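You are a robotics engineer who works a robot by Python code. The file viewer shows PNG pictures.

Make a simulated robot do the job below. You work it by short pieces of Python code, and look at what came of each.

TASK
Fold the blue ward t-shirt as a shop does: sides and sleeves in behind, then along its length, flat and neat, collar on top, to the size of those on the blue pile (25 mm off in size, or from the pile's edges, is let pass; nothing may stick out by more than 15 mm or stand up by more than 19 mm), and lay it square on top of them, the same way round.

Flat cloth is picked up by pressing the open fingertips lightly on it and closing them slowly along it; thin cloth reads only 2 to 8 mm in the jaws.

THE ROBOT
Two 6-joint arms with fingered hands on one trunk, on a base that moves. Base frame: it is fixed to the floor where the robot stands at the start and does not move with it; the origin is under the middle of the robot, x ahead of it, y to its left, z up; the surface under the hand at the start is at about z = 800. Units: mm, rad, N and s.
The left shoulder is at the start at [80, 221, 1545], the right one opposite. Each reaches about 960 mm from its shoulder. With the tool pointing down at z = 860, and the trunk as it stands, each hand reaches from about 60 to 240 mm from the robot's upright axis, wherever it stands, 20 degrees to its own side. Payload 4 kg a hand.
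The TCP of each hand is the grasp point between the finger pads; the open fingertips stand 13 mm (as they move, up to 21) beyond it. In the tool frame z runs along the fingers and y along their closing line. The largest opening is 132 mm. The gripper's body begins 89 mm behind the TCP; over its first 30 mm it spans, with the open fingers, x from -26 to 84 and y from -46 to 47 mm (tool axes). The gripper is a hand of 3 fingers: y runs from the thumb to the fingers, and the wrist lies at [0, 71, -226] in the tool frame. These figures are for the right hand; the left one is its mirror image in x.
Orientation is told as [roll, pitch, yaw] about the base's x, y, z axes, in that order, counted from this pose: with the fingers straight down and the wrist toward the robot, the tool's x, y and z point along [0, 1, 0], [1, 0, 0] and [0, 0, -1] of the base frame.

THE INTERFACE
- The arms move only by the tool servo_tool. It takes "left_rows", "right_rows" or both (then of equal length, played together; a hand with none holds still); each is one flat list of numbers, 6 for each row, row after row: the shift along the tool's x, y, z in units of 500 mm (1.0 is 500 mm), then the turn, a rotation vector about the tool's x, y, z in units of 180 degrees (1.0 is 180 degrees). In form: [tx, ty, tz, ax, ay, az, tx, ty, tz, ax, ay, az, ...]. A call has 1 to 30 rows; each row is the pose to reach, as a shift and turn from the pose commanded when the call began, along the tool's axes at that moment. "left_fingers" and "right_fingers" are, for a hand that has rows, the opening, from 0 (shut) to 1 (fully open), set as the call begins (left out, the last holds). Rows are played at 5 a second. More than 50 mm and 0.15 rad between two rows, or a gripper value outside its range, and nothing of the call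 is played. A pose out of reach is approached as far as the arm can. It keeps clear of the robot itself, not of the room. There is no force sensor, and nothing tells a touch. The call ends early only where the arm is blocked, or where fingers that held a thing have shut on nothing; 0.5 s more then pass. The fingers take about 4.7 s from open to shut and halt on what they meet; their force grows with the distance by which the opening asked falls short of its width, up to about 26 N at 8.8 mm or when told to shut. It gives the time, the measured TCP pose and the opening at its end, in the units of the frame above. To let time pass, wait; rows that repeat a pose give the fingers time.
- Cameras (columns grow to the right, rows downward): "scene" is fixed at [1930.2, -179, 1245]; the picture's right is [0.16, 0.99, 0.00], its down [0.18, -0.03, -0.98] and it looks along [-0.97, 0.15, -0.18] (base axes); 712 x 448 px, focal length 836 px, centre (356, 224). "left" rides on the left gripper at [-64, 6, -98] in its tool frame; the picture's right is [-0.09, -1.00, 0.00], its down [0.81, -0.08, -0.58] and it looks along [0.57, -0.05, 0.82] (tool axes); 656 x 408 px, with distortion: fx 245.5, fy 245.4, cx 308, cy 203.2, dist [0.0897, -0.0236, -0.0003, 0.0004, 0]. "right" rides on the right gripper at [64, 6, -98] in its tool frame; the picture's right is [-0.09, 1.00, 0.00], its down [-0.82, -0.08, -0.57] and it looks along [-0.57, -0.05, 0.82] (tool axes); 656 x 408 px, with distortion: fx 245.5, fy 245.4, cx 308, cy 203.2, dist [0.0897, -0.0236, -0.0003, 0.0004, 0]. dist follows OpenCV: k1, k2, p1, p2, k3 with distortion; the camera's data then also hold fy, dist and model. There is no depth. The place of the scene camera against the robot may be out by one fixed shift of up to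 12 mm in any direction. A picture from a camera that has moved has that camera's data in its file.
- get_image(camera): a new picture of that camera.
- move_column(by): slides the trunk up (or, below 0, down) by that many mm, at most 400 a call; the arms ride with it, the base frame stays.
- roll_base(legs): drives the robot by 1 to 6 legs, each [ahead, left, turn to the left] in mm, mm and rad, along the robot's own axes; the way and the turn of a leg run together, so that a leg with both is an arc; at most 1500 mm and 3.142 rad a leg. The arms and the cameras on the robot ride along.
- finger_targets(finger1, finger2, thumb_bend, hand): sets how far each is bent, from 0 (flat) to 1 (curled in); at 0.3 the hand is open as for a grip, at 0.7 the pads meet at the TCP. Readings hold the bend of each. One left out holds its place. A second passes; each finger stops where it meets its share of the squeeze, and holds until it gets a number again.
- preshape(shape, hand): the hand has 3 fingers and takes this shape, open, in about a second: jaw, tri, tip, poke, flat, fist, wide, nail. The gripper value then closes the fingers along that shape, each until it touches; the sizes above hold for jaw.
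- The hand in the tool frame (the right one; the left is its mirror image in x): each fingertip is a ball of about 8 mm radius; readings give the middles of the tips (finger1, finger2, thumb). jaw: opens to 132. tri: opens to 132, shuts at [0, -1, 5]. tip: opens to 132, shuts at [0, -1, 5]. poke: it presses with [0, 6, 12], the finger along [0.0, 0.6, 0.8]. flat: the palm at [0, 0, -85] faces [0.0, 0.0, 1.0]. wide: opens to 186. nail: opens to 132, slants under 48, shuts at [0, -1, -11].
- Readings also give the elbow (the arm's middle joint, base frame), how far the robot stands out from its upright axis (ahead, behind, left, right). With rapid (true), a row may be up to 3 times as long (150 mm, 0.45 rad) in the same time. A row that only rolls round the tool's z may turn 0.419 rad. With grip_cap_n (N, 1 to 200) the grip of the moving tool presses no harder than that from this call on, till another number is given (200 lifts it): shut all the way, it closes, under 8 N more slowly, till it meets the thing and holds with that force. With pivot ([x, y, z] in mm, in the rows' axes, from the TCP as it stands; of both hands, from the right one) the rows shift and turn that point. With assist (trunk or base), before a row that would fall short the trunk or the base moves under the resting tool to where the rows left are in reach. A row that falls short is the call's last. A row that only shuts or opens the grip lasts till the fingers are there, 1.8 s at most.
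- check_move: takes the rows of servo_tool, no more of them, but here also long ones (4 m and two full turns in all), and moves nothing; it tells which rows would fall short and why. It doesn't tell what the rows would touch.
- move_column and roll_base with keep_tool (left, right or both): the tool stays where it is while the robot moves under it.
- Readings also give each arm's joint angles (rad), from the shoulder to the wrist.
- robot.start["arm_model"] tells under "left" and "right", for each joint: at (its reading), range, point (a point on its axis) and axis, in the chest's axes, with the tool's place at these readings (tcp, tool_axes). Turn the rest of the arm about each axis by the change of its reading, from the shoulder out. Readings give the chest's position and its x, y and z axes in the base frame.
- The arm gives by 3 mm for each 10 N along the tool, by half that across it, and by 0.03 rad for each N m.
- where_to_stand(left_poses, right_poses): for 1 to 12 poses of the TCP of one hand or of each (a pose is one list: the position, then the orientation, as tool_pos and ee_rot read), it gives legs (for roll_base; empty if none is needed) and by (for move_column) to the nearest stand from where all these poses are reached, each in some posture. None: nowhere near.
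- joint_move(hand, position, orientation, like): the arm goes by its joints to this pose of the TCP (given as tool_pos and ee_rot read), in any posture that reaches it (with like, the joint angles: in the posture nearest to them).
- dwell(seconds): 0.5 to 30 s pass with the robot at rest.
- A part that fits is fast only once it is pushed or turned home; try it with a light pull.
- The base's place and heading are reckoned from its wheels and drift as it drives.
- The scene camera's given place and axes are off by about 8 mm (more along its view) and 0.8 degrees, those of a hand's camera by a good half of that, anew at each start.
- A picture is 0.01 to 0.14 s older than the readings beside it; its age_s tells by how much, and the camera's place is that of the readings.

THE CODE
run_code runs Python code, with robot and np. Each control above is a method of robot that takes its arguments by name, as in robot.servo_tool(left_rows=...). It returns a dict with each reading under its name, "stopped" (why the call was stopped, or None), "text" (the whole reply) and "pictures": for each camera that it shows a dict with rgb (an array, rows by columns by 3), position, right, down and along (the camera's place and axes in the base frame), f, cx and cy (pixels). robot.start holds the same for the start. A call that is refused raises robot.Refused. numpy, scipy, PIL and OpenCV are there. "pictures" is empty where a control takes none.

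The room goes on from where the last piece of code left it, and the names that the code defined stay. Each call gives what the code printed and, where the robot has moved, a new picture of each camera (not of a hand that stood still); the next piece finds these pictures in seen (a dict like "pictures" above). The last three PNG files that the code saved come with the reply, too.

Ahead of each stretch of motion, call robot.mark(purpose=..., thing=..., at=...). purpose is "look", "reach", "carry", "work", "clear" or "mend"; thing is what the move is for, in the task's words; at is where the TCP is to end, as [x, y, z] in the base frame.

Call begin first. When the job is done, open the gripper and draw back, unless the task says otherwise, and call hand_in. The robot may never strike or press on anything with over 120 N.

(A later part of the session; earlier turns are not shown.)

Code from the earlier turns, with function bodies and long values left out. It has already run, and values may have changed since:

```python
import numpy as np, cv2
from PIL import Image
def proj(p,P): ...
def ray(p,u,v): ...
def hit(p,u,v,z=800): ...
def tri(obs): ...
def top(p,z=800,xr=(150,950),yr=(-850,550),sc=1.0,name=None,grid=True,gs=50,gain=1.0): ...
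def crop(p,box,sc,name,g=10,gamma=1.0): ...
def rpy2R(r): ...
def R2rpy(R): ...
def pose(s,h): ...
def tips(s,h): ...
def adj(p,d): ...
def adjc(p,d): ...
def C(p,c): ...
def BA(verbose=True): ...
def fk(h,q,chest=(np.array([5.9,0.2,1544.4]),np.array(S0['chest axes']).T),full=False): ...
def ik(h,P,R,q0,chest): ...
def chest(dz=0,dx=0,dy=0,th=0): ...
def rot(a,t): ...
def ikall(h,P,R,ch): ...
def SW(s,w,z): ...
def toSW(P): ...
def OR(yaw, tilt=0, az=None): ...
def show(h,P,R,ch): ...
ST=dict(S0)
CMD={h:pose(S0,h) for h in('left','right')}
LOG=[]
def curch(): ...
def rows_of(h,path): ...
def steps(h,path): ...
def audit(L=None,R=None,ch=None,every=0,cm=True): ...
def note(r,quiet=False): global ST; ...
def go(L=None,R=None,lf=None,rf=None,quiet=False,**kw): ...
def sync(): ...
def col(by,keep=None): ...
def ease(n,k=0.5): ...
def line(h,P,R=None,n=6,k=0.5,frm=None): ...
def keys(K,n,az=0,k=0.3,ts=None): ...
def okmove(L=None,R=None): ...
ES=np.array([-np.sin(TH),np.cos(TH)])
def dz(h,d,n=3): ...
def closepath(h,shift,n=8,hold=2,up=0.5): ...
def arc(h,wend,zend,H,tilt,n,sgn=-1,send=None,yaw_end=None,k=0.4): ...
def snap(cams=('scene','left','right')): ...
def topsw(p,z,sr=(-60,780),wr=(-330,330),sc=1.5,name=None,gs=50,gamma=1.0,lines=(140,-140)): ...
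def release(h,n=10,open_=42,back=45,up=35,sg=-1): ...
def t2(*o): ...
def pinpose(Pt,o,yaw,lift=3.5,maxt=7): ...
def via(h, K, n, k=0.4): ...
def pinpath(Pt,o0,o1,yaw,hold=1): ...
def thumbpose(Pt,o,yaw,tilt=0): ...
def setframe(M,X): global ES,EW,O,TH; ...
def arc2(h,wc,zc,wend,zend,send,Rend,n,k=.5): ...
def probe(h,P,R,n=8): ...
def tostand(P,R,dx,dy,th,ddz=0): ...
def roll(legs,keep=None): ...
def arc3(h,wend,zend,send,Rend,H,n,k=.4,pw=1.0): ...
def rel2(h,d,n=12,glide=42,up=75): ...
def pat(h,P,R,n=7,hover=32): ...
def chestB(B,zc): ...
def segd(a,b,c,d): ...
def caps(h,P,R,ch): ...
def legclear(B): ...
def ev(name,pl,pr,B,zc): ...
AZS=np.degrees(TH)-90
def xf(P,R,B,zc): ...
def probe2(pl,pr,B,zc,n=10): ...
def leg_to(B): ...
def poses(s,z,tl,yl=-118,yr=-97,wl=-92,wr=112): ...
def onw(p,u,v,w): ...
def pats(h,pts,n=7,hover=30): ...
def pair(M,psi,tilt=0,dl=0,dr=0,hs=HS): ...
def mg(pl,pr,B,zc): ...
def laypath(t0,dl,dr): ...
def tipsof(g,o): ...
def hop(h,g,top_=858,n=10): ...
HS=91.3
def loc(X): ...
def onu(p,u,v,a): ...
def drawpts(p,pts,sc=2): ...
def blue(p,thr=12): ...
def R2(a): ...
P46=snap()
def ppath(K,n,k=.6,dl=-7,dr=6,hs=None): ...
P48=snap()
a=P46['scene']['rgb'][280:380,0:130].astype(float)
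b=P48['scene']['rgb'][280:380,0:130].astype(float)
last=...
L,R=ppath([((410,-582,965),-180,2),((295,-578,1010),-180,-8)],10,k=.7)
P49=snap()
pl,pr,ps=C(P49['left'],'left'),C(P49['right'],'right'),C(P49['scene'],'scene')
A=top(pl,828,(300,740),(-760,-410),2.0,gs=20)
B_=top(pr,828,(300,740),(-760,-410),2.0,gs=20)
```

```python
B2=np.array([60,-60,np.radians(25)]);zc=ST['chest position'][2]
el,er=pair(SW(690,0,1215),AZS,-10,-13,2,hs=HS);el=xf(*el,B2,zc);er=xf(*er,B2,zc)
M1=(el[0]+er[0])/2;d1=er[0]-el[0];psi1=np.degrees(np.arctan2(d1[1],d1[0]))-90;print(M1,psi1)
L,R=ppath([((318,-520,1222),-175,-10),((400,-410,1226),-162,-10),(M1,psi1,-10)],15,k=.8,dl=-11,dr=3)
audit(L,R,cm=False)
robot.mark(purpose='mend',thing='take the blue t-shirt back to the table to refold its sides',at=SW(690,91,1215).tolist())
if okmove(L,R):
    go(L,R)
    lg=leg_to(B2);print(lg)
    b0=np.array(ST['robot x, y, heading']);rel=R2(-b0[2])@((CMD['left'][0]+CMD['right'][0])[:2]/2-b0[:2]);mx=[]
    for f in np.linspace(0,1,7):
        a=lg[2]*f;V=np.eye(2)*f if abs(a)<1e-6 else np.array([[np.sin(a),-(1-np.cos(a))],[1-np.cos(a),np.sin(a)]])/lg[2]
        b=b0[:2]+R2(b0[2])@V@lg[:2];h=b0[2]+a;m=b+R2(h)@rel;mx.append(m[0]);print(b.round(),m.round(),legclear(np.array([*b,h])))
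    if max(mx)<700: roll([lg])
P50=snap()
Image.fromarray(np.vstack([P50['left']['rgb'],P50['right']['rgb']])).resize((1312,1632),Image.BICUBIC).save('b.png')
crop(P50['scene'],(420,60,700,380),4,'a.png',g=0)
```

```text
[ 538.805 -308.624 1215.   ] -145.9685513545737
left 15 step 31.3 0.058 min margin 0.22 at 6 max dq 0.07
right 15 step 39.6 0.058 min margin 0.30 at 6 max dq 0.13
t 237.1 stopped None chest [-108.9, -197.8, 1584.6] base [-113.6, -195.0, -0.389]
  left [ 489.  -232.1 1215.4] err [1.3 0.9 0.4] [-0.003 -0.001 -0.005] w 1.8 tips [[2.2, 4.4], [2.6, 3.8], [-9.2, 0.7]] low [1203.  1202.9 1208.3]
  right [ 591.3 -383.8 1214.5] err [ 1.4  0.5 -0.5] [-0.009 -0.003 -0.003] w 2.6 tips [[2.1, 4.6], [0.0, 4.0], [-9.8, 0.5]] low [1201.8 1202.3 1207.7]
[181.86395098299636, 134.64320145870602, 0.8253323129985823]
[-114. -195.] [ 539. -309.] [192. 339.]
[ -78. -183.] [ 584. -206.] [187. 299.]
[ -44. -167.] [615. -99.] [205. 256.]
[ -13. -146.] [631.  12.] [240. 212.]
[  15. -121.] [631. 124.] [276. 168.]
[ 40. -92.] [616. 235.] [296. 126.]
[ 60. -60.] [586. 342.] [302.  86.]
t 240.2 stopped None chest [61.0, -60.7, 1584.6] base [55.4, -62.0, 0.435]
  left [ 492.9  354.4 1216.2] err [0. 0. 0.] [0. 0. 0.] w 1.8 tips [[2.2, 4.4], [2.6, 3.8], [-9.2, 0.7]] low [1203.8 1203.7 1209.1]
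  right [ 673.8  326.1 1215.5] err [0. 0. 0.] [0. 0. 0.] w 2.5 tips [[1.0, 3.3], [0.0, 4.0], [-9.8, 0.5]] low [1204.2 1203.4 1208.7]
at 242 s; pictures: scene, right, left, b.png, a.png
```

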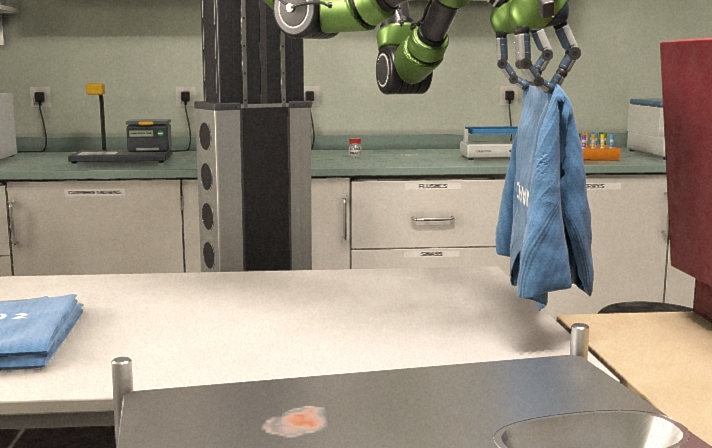

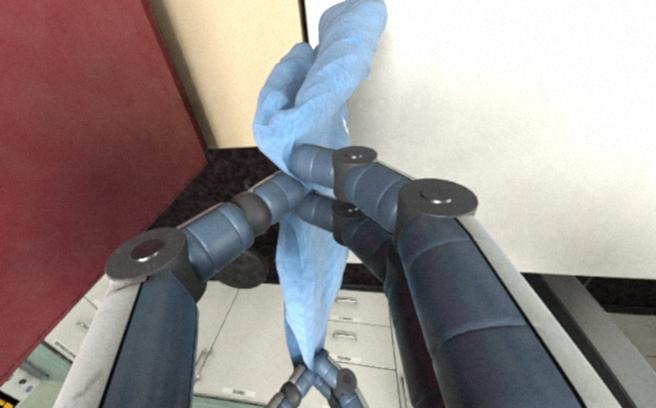

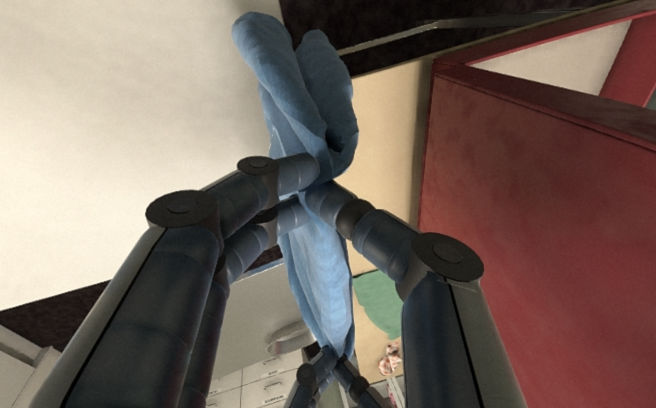

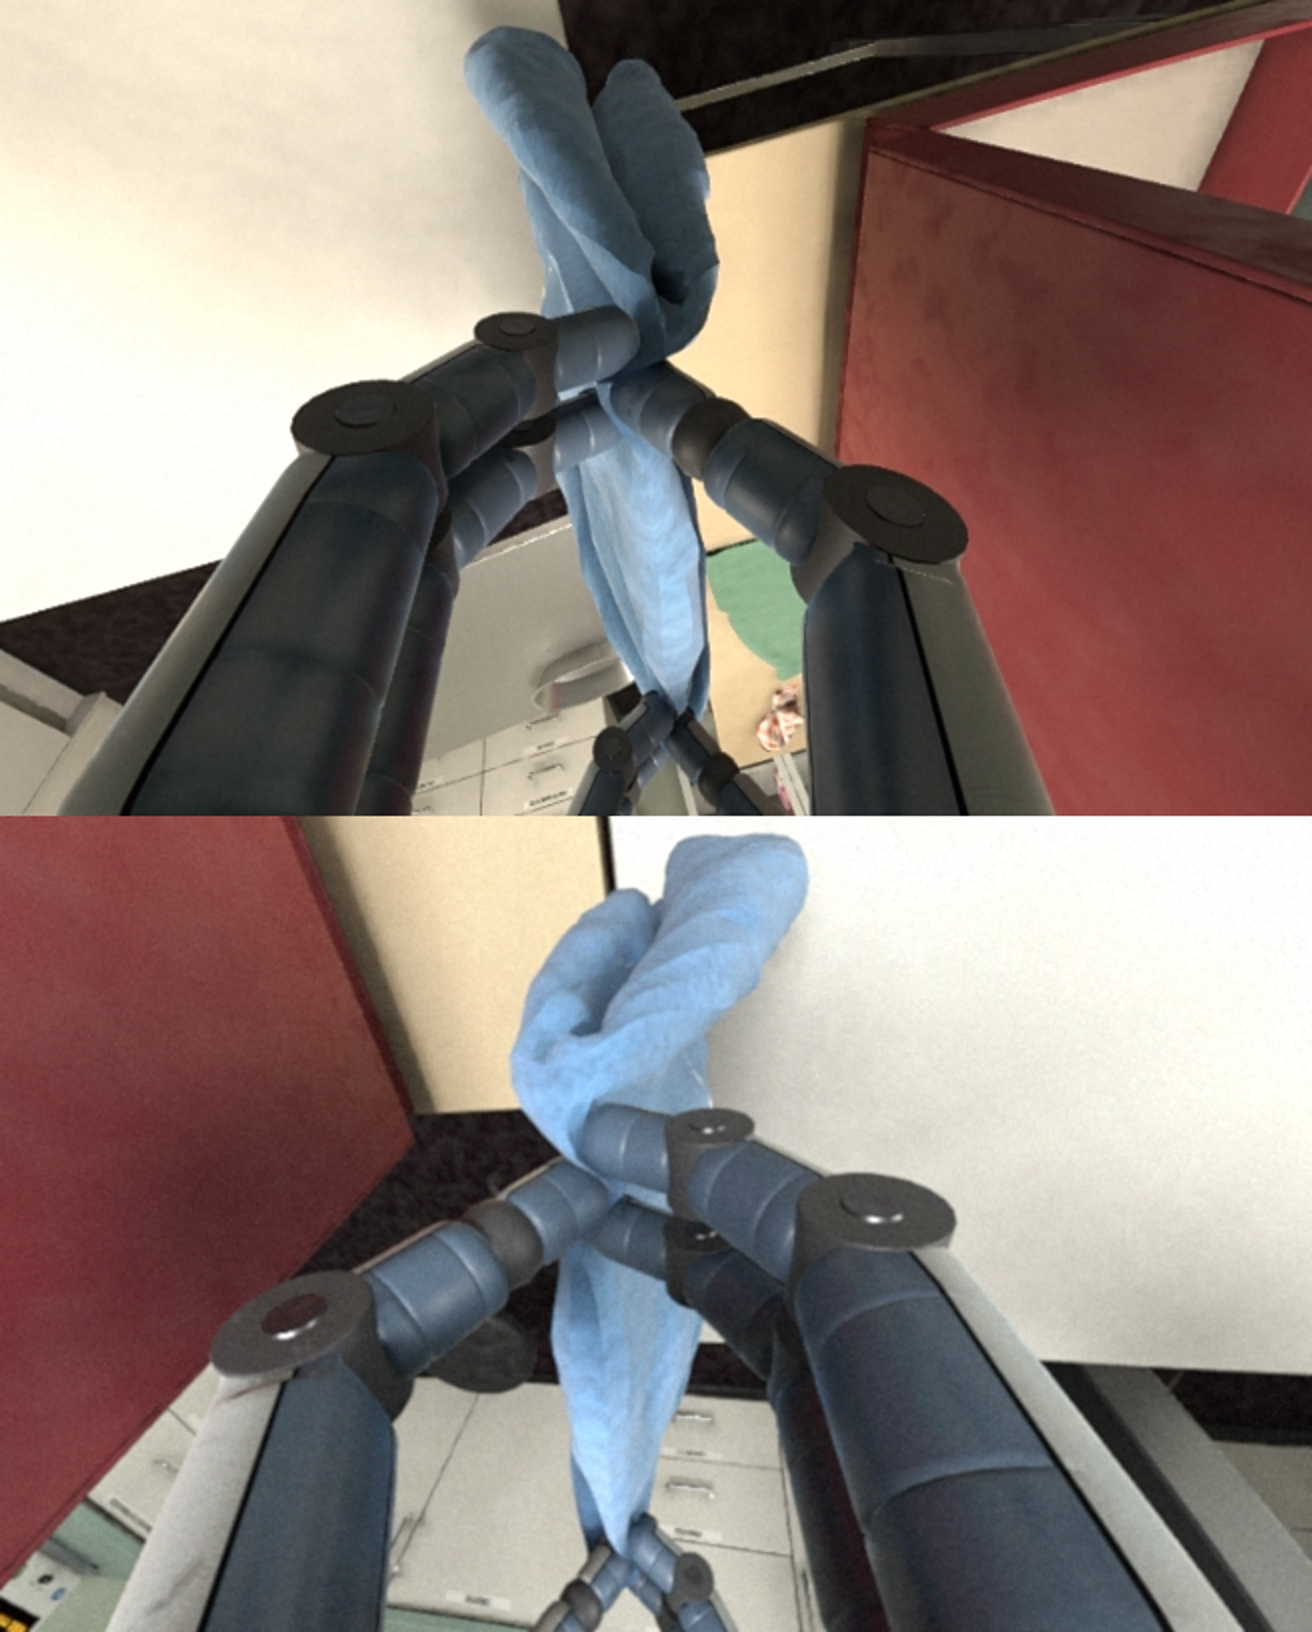

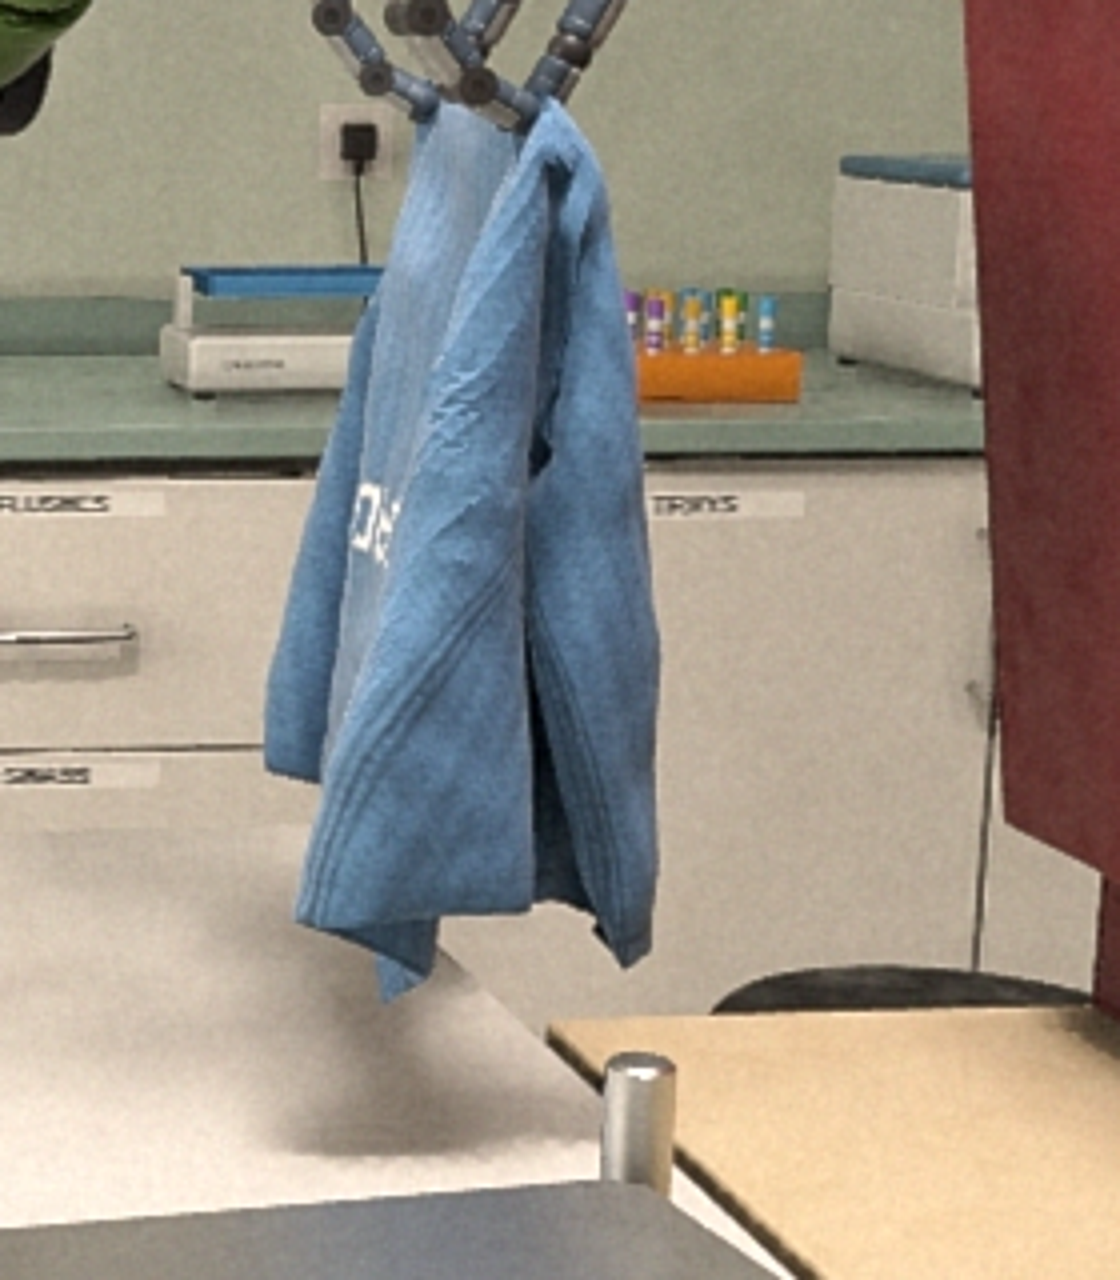

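```python
ps=C(P50['scene'],'scene')
for h in('left','right'): print(h,[proj(ps,t).round(1) for t in tips(ST,h)])
crop(P50['scene'],(490,50,590,110),12,'c.png',g=10)
robot.mark(purpose='mend',thing='lay the blue t-shirt face down on the table',at=SW(356,91,828).tolist())
K=[(SW(s,-5,z),AZS,-9) for s,z in[(716,1192),(702,1168),(632,1130),(545,1062),(468,990),(396,902),(358,828)]]
L,R=ppath(K,27,k=.6,dl=-13,dr=2)
audit(L,R,cm=False)
if okmove(L,R): go(L,R)
P51=snap()
Image.fromarray(np.vstack([P51['left']['rgb'],P51['right']['rgb']])).resize((1312,1632),Image.BICUBIC).save('b.png')
crop(P51['scene'],(290,220,590,380),5,'a.png',g=0)
```

```text
left [array([524.1,  84.4]), array([524. ,  84.8]), array([530.3,  81.6])]
right [array([550.4,  86.9]), array([547. ,  87.1]), array([554.9,  83.9])]
left 27 step 26.9 0.014 min margin 0.33 at 0 max dq 0.09
right 27 step 26.9 0.007 min margin 0.53 at 0 max dq 0.08
t 250.2 stopped None chest [60.3, -61.1, 1584.6] base [55.4, -61.8, 0.435]
  left [441.2  30.3 827.4] err [ 0.5  1.7 -0.6] [-0.003  0.001 -0.001] w 1.8 tips [[2.2, 4.4], [2.6, 3.8], [-9.2, 0.7]] low [815.1 814.8 820.1]
  right [621.7   2.5 826.9] err [ 0.5  1.4 -1.1] [0.    0.001 0.001] w 2.5 tips [[1.0, 3.3], [0.0, 4.0], [-9.8, 0.5]] low [815.5 814.9 819.9]
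at 250 s; pictures: scene, right, left, c.png, b.png, a.png
```

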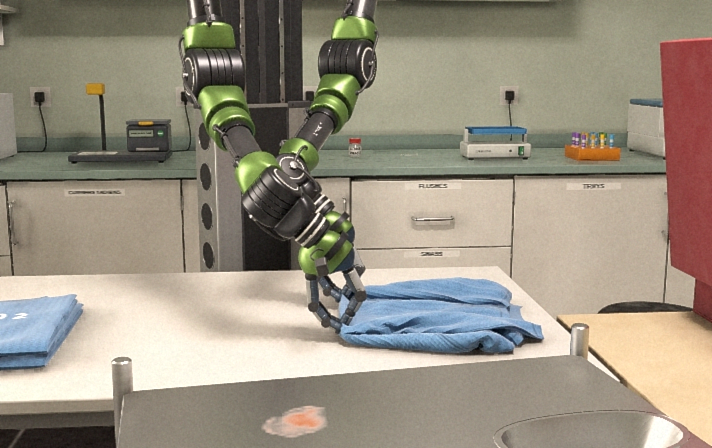

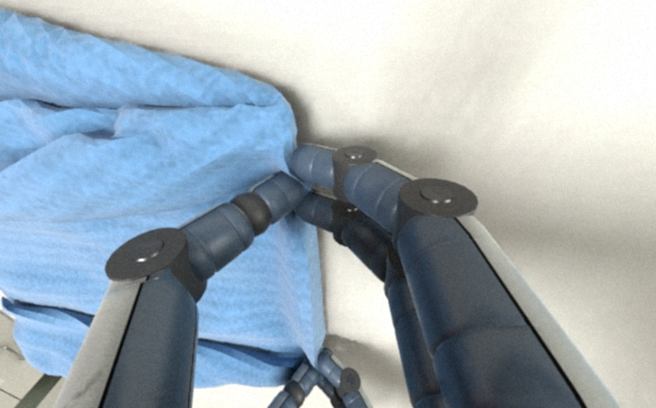

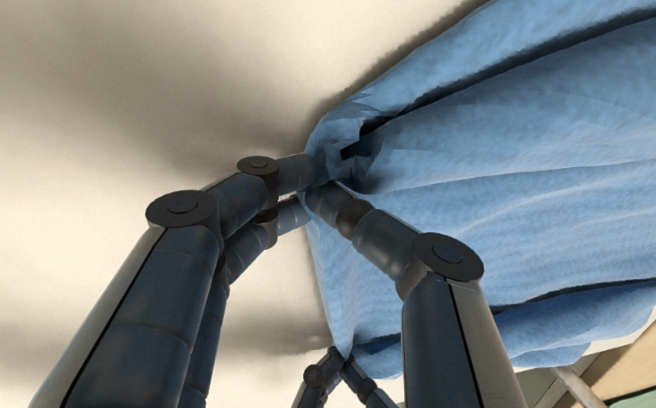

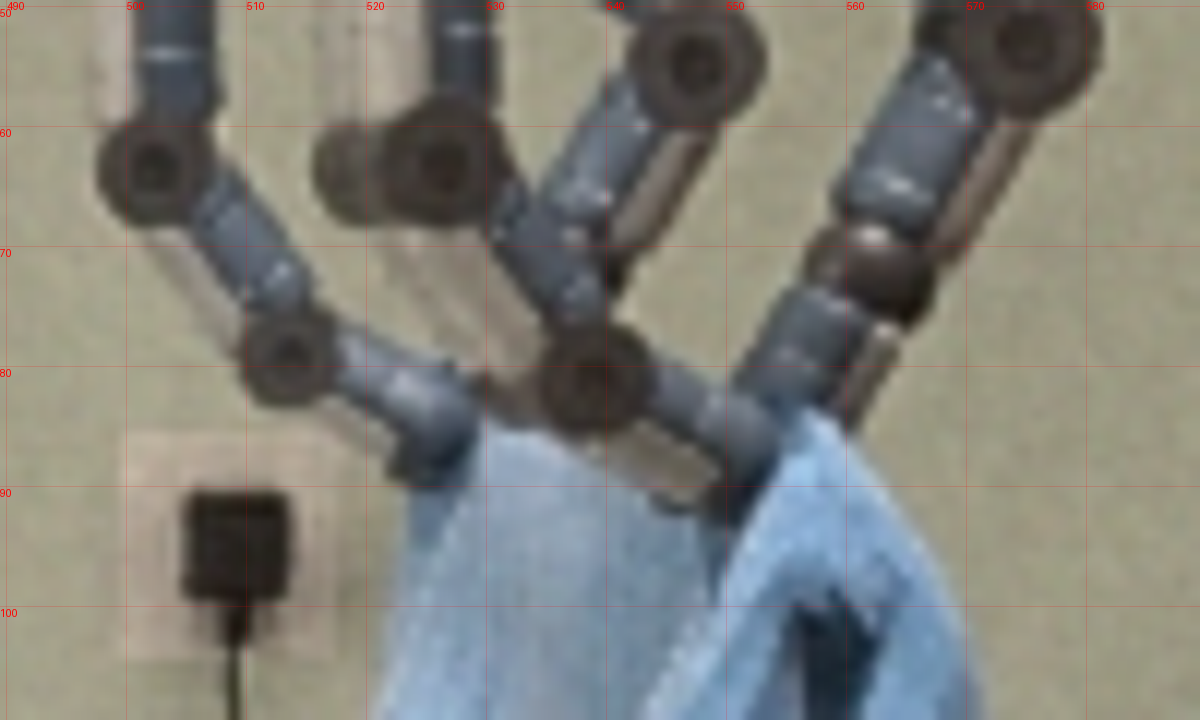

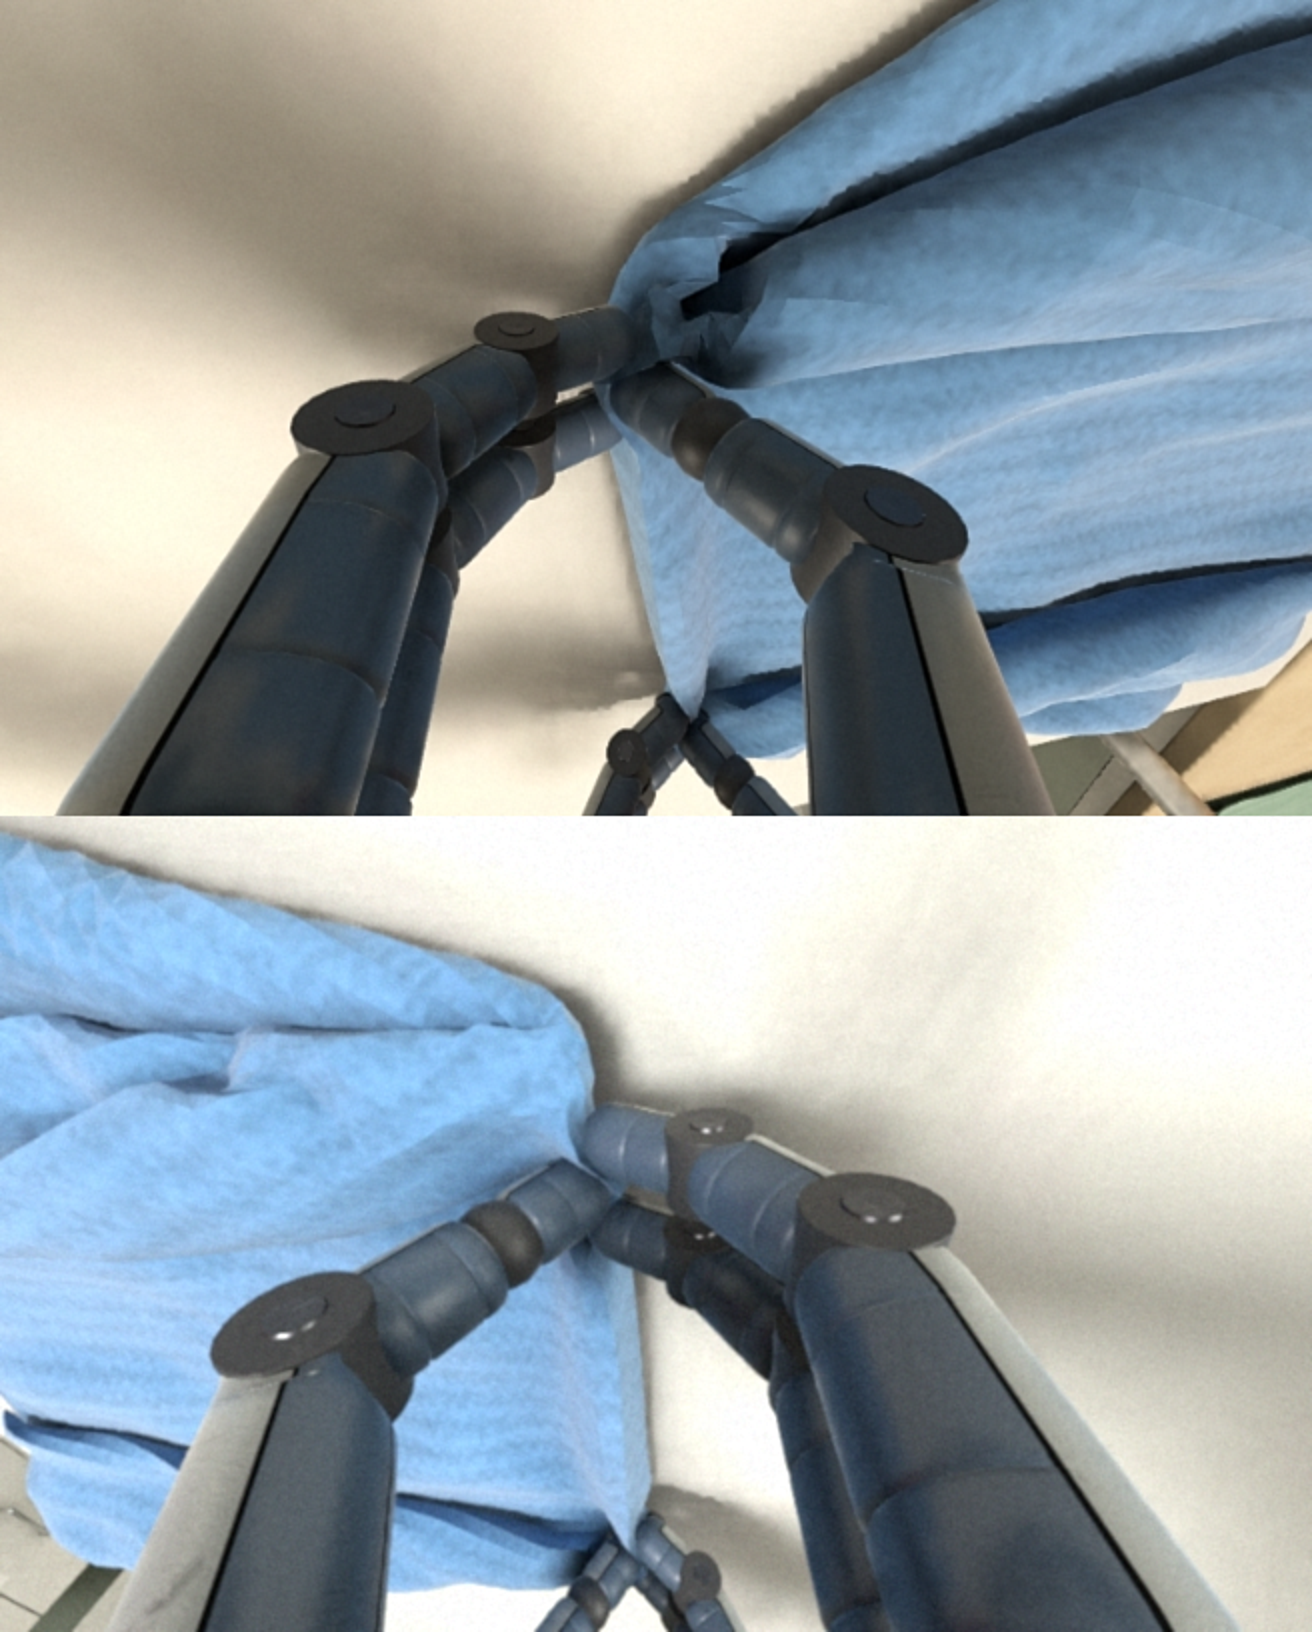

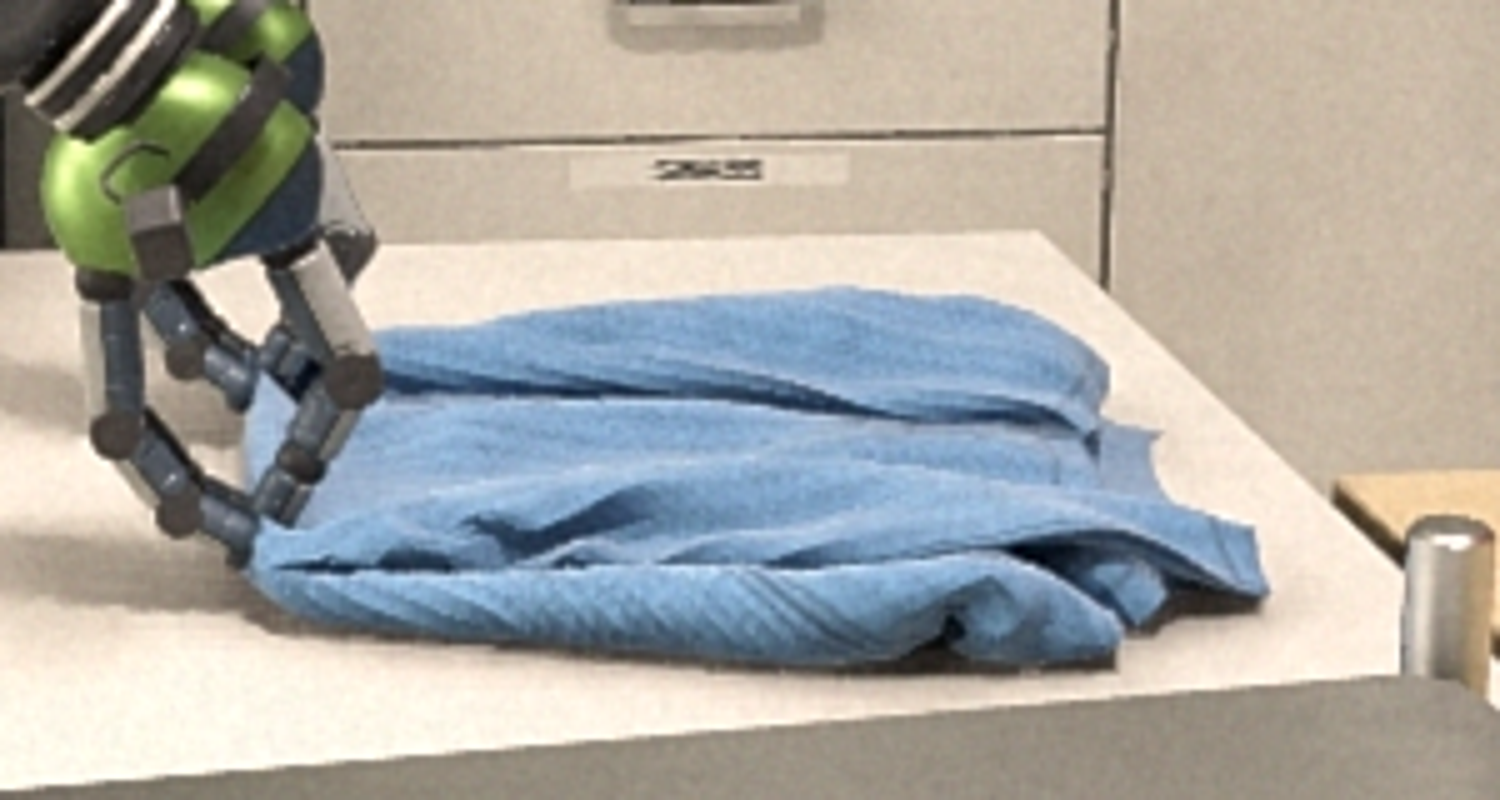

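```python
robot.mark(purpose='mend',thing='hem of the blue t-shirt',at=SW(600,100,1060).tolist())
L=via('left',[(SW(346,-96,829),OR(-112,-9,AZS)),(SW(350,-98,880),OR(-112,-7,AZS)),(SW(470,-105,1010),OR(-112,-4,AZS)),(SW(590,-110,1060),OR(-110,0,AZS))],17,k=.4)
R=via('right',[(SW(346,86,829),OR(-97,-9,AZS)),(SW(350,88,880),OR(-97,-7,AZS)),(SW(470,100,1010),OR(-97,-4,AZS)),(SW(590,110,1060),OR(-98,0,AZS))],17,k=.4)
# give the fingers a moment to part before the hands rise
L=[(CMD['left'][0]-np.array([*ES,0])*d,CMD['left'][1]) for d in(1.5,4)]+L[1:];R=[(CMD['right'][0]-np.array([*ES,0])*d,CMD['right'][1]) for d in(1.5,4)]+R[1:]
L[2]=(SW(349,-96,830),L[2][1]);R[2]=(SW(349,86,830),R[2][1])
audit(L,R,cm=False);print([(round(toSW(p[:2])[0]),round(p[2])) for p,_ in R])
if okmove(L,R): go(L,R,lf=75,rf=75)
P52=snap()
Image.fromarray(np.vstack([P52['left']['rgb'],P52['right']['rgb']])).resize((1312,1632),Image.BICUBIC).save('b.png')
crop(P52['scene'],(290,220,590,380),5,'a.png',g=0)
pl,pr,ps=C(P52['left'],'left'),C(P52['right'],'right'),C(P52['scene'],'scene')
A=topsw(pl,820,(300,760),(-250,250),1.7,gamma=.9);B_=topsw(pr,820,(300,760),(-250,250),1.7,gamma=1.1)
Image.fromarray(np.hstack([np.array(A),np.array(B_)])).save('c.png')
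```

```text
left 18 step 37.3 0.015 min margin 0.36 at 9 max dq 0.28
right 18 step 37.4 0.015 min margin 0.67 at 17 max dq 0.20
[(357, 828), (354, 828), (349, 830), (349, 867), (352, 889), (360, 908), (373, 929), (391, 949), (412, 968), (435, 986), (457, 1002), (478, 1015), (498, 1026), (519, 1036), (539, 1044), (558, 1051), (575, 1056), (590, 1060)]
t 255.5 stopped None chest [60.6, -59.1, 1584.6] base [55.4, -61.8, 0.435]
  left [ 462.7  261.9 1059.6] err [ 0.5  1.9 -0.4] [-0.001  0.003 -0.002] w 75.3 tips [[45.9, 5.7], [45.5, 5.2], [-46.1, 4.1]] low [1046.  1046.5 1047.4]
  right [ 679.9  228.5 1059.1] err [ 0.2  1.7 -0.9] [-0.002 -0.003  0.005] w 74.8 tips [[45.0, 4.7], [45.8, 4.7], [-47.1, 3.7]] low [1046.5 1046.5 1047.3]
at 256 s; pictures: scene, right, left, b.png, a.png, c.png
```

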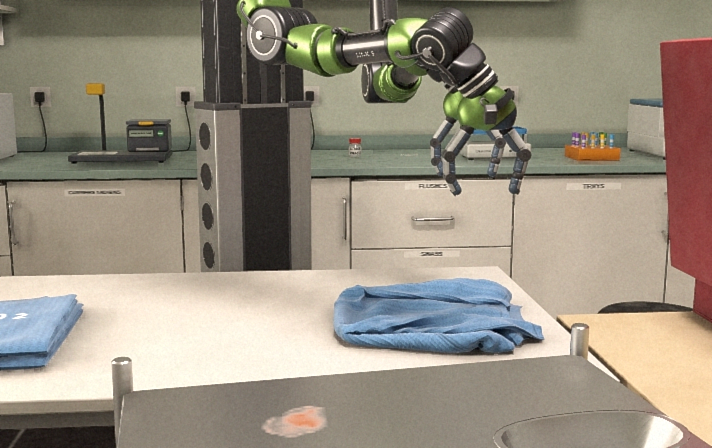

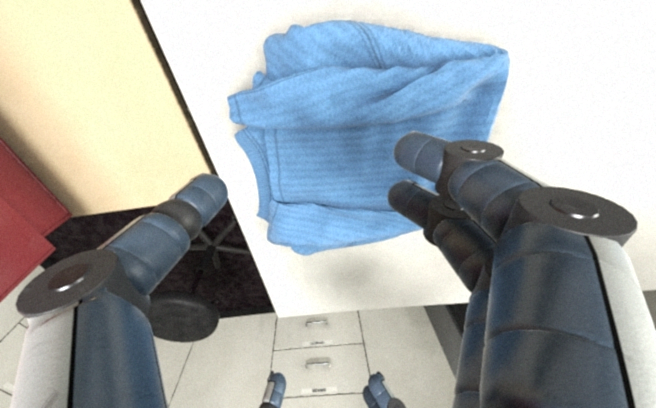

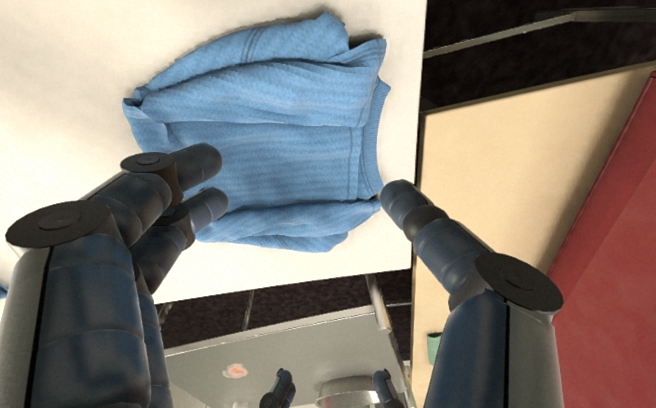

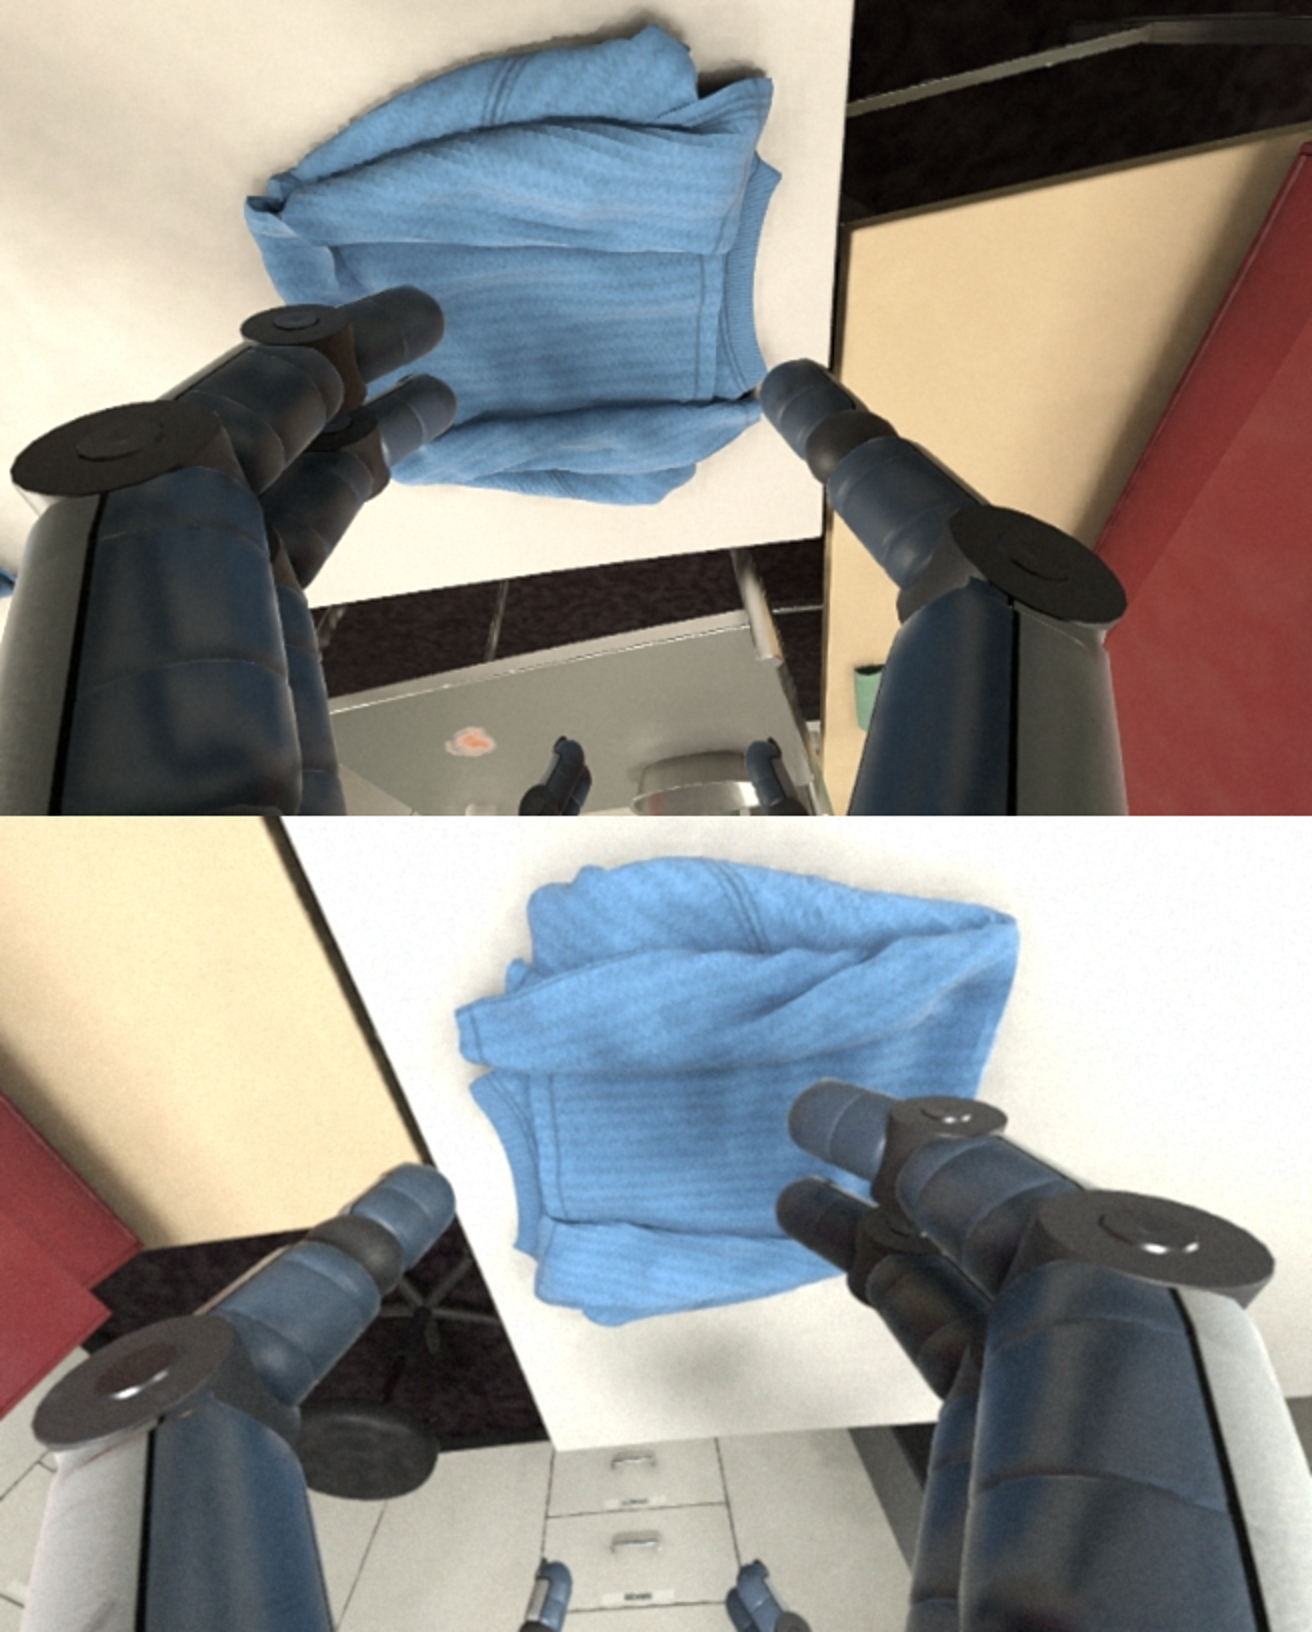

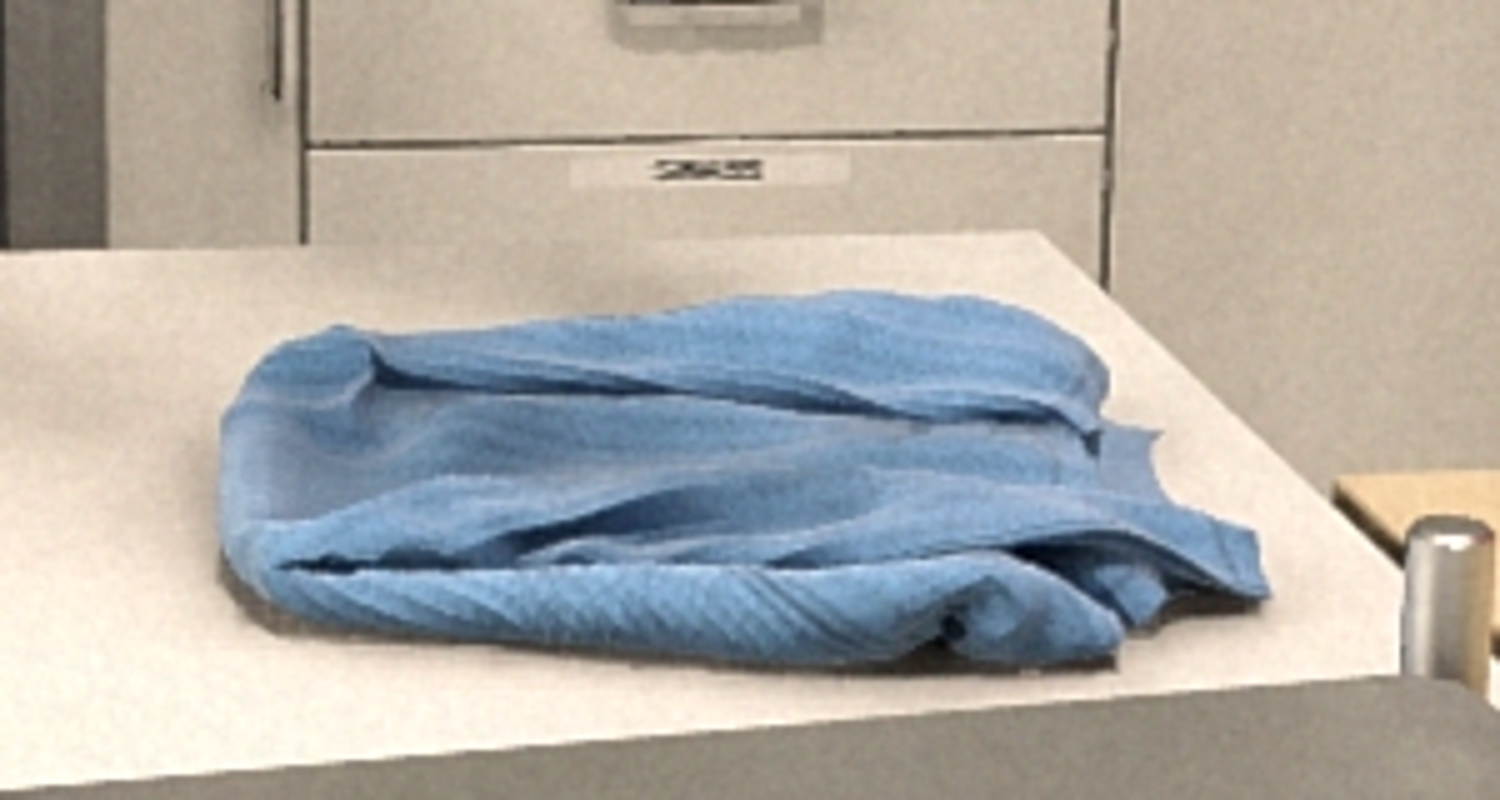

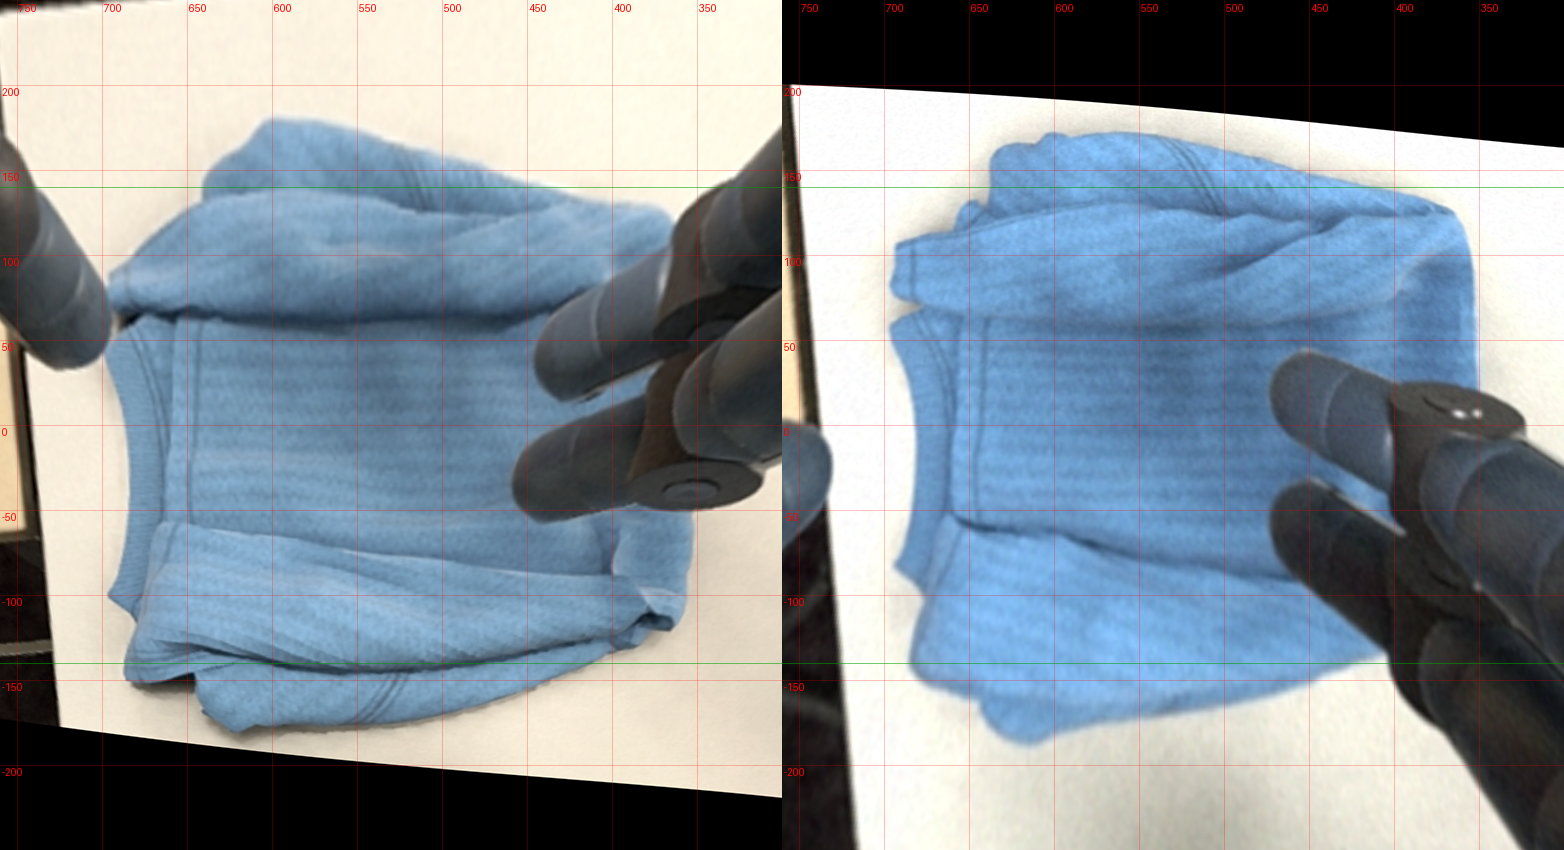

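```python
a=crop(P52['left'],(310,0,400,110),8,'a.png',g=10,gamma=.8);b=crop(P52['right'],(215,40,305,150),8,'a.png',g=10,gamma=1.2)
Image.fromarray(np.hstack([np.array(a),np.array(b)])).save('a.png')
print(t2((pl,386,39),(pr,268,240)),t2((pl,380,207),(pr,228,97),(ps,543,339)))
for z in(806,815): print(z,[toSW(hit(pl,*uv,z)[:2]).round().tolist() for uv in[(386,39),(383,58),(376,76),(390,88)]],[toSW(hit(pr,*uv,z)[:2]).round().tolist() for uv in[(228,97),(231,119),(235,135),(256,76)]])
Bn=np.array(ST['robot x, y, heading'])
for ds in(0,40):
  Bq=Bn+[*(ES*ds),0];print(ds,legclear(Bq))
  for zc in(1420,1380,1340):
    print(zc,[tuple(np.round(mg((SW(s-10,wl,z),OR(-112,t,AZS)),(SW(s,wr,z),OR(-101,t,AZS)),Bq,zc),2).tolist()) for s,wl,wr,z,t in[(684,-133,93,819,6),(560,-170,160,960,0),(420,-180,170,835,-5)]])
```

```text
(array([ 687.4, -149.3]), np.float64(813.0), [[-1.2, 0.1], [-0.7, 0.1]]) (array([697.8, 100. ]), np.float64(799.9), [[-2.6, 0.8], [0.8, 2.2], [3.0, 0.4]])
806 [[691.0, -149.0], [689.0, -131.0], [682.0, -113.0], [700.0, -97.0]] [[696.0, 104.0], [700.0, 76.0], [700.0, 54.0], [655.0, 125.0]]
815 [[688.0, -149.0], [687.0, -132.0], [680.0, -114.0], [698.0, -99.0]] [[693.0, 106.0], [697.0, 78.0], [697.0, 57.0], [653.0, 127.0]]
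0 [302.  90.]
1420 [(-9, -9, -99), (0.23, 0.63, 119.55), (0.23, 0.8, 58.81)]
1380 [(-9, -9, -99), (0.13, 0.58, 126.16), (0.15, 0.71, 57.38)]
1340 [(-9, -9, -99), (0.03, 0.54, 134.47), (0.07, 0.62, 60.3)]
40 [337.  51.]
1420 [(-9, -9, -99), (0.17, 0.64, 110.76), (0.16, 0.73, 33.98)]
1380 [(0.57, 0.38, 83.44), (0.07, 0.55, 119.54), (0.08, 0.65, 34.18)]
1340 [(0.47, 0.54, 80.24), (-0.03, 0.47, 130.05), (-0.0, 0.56, 35.58)]
at 256 s; pictures: a.png
```

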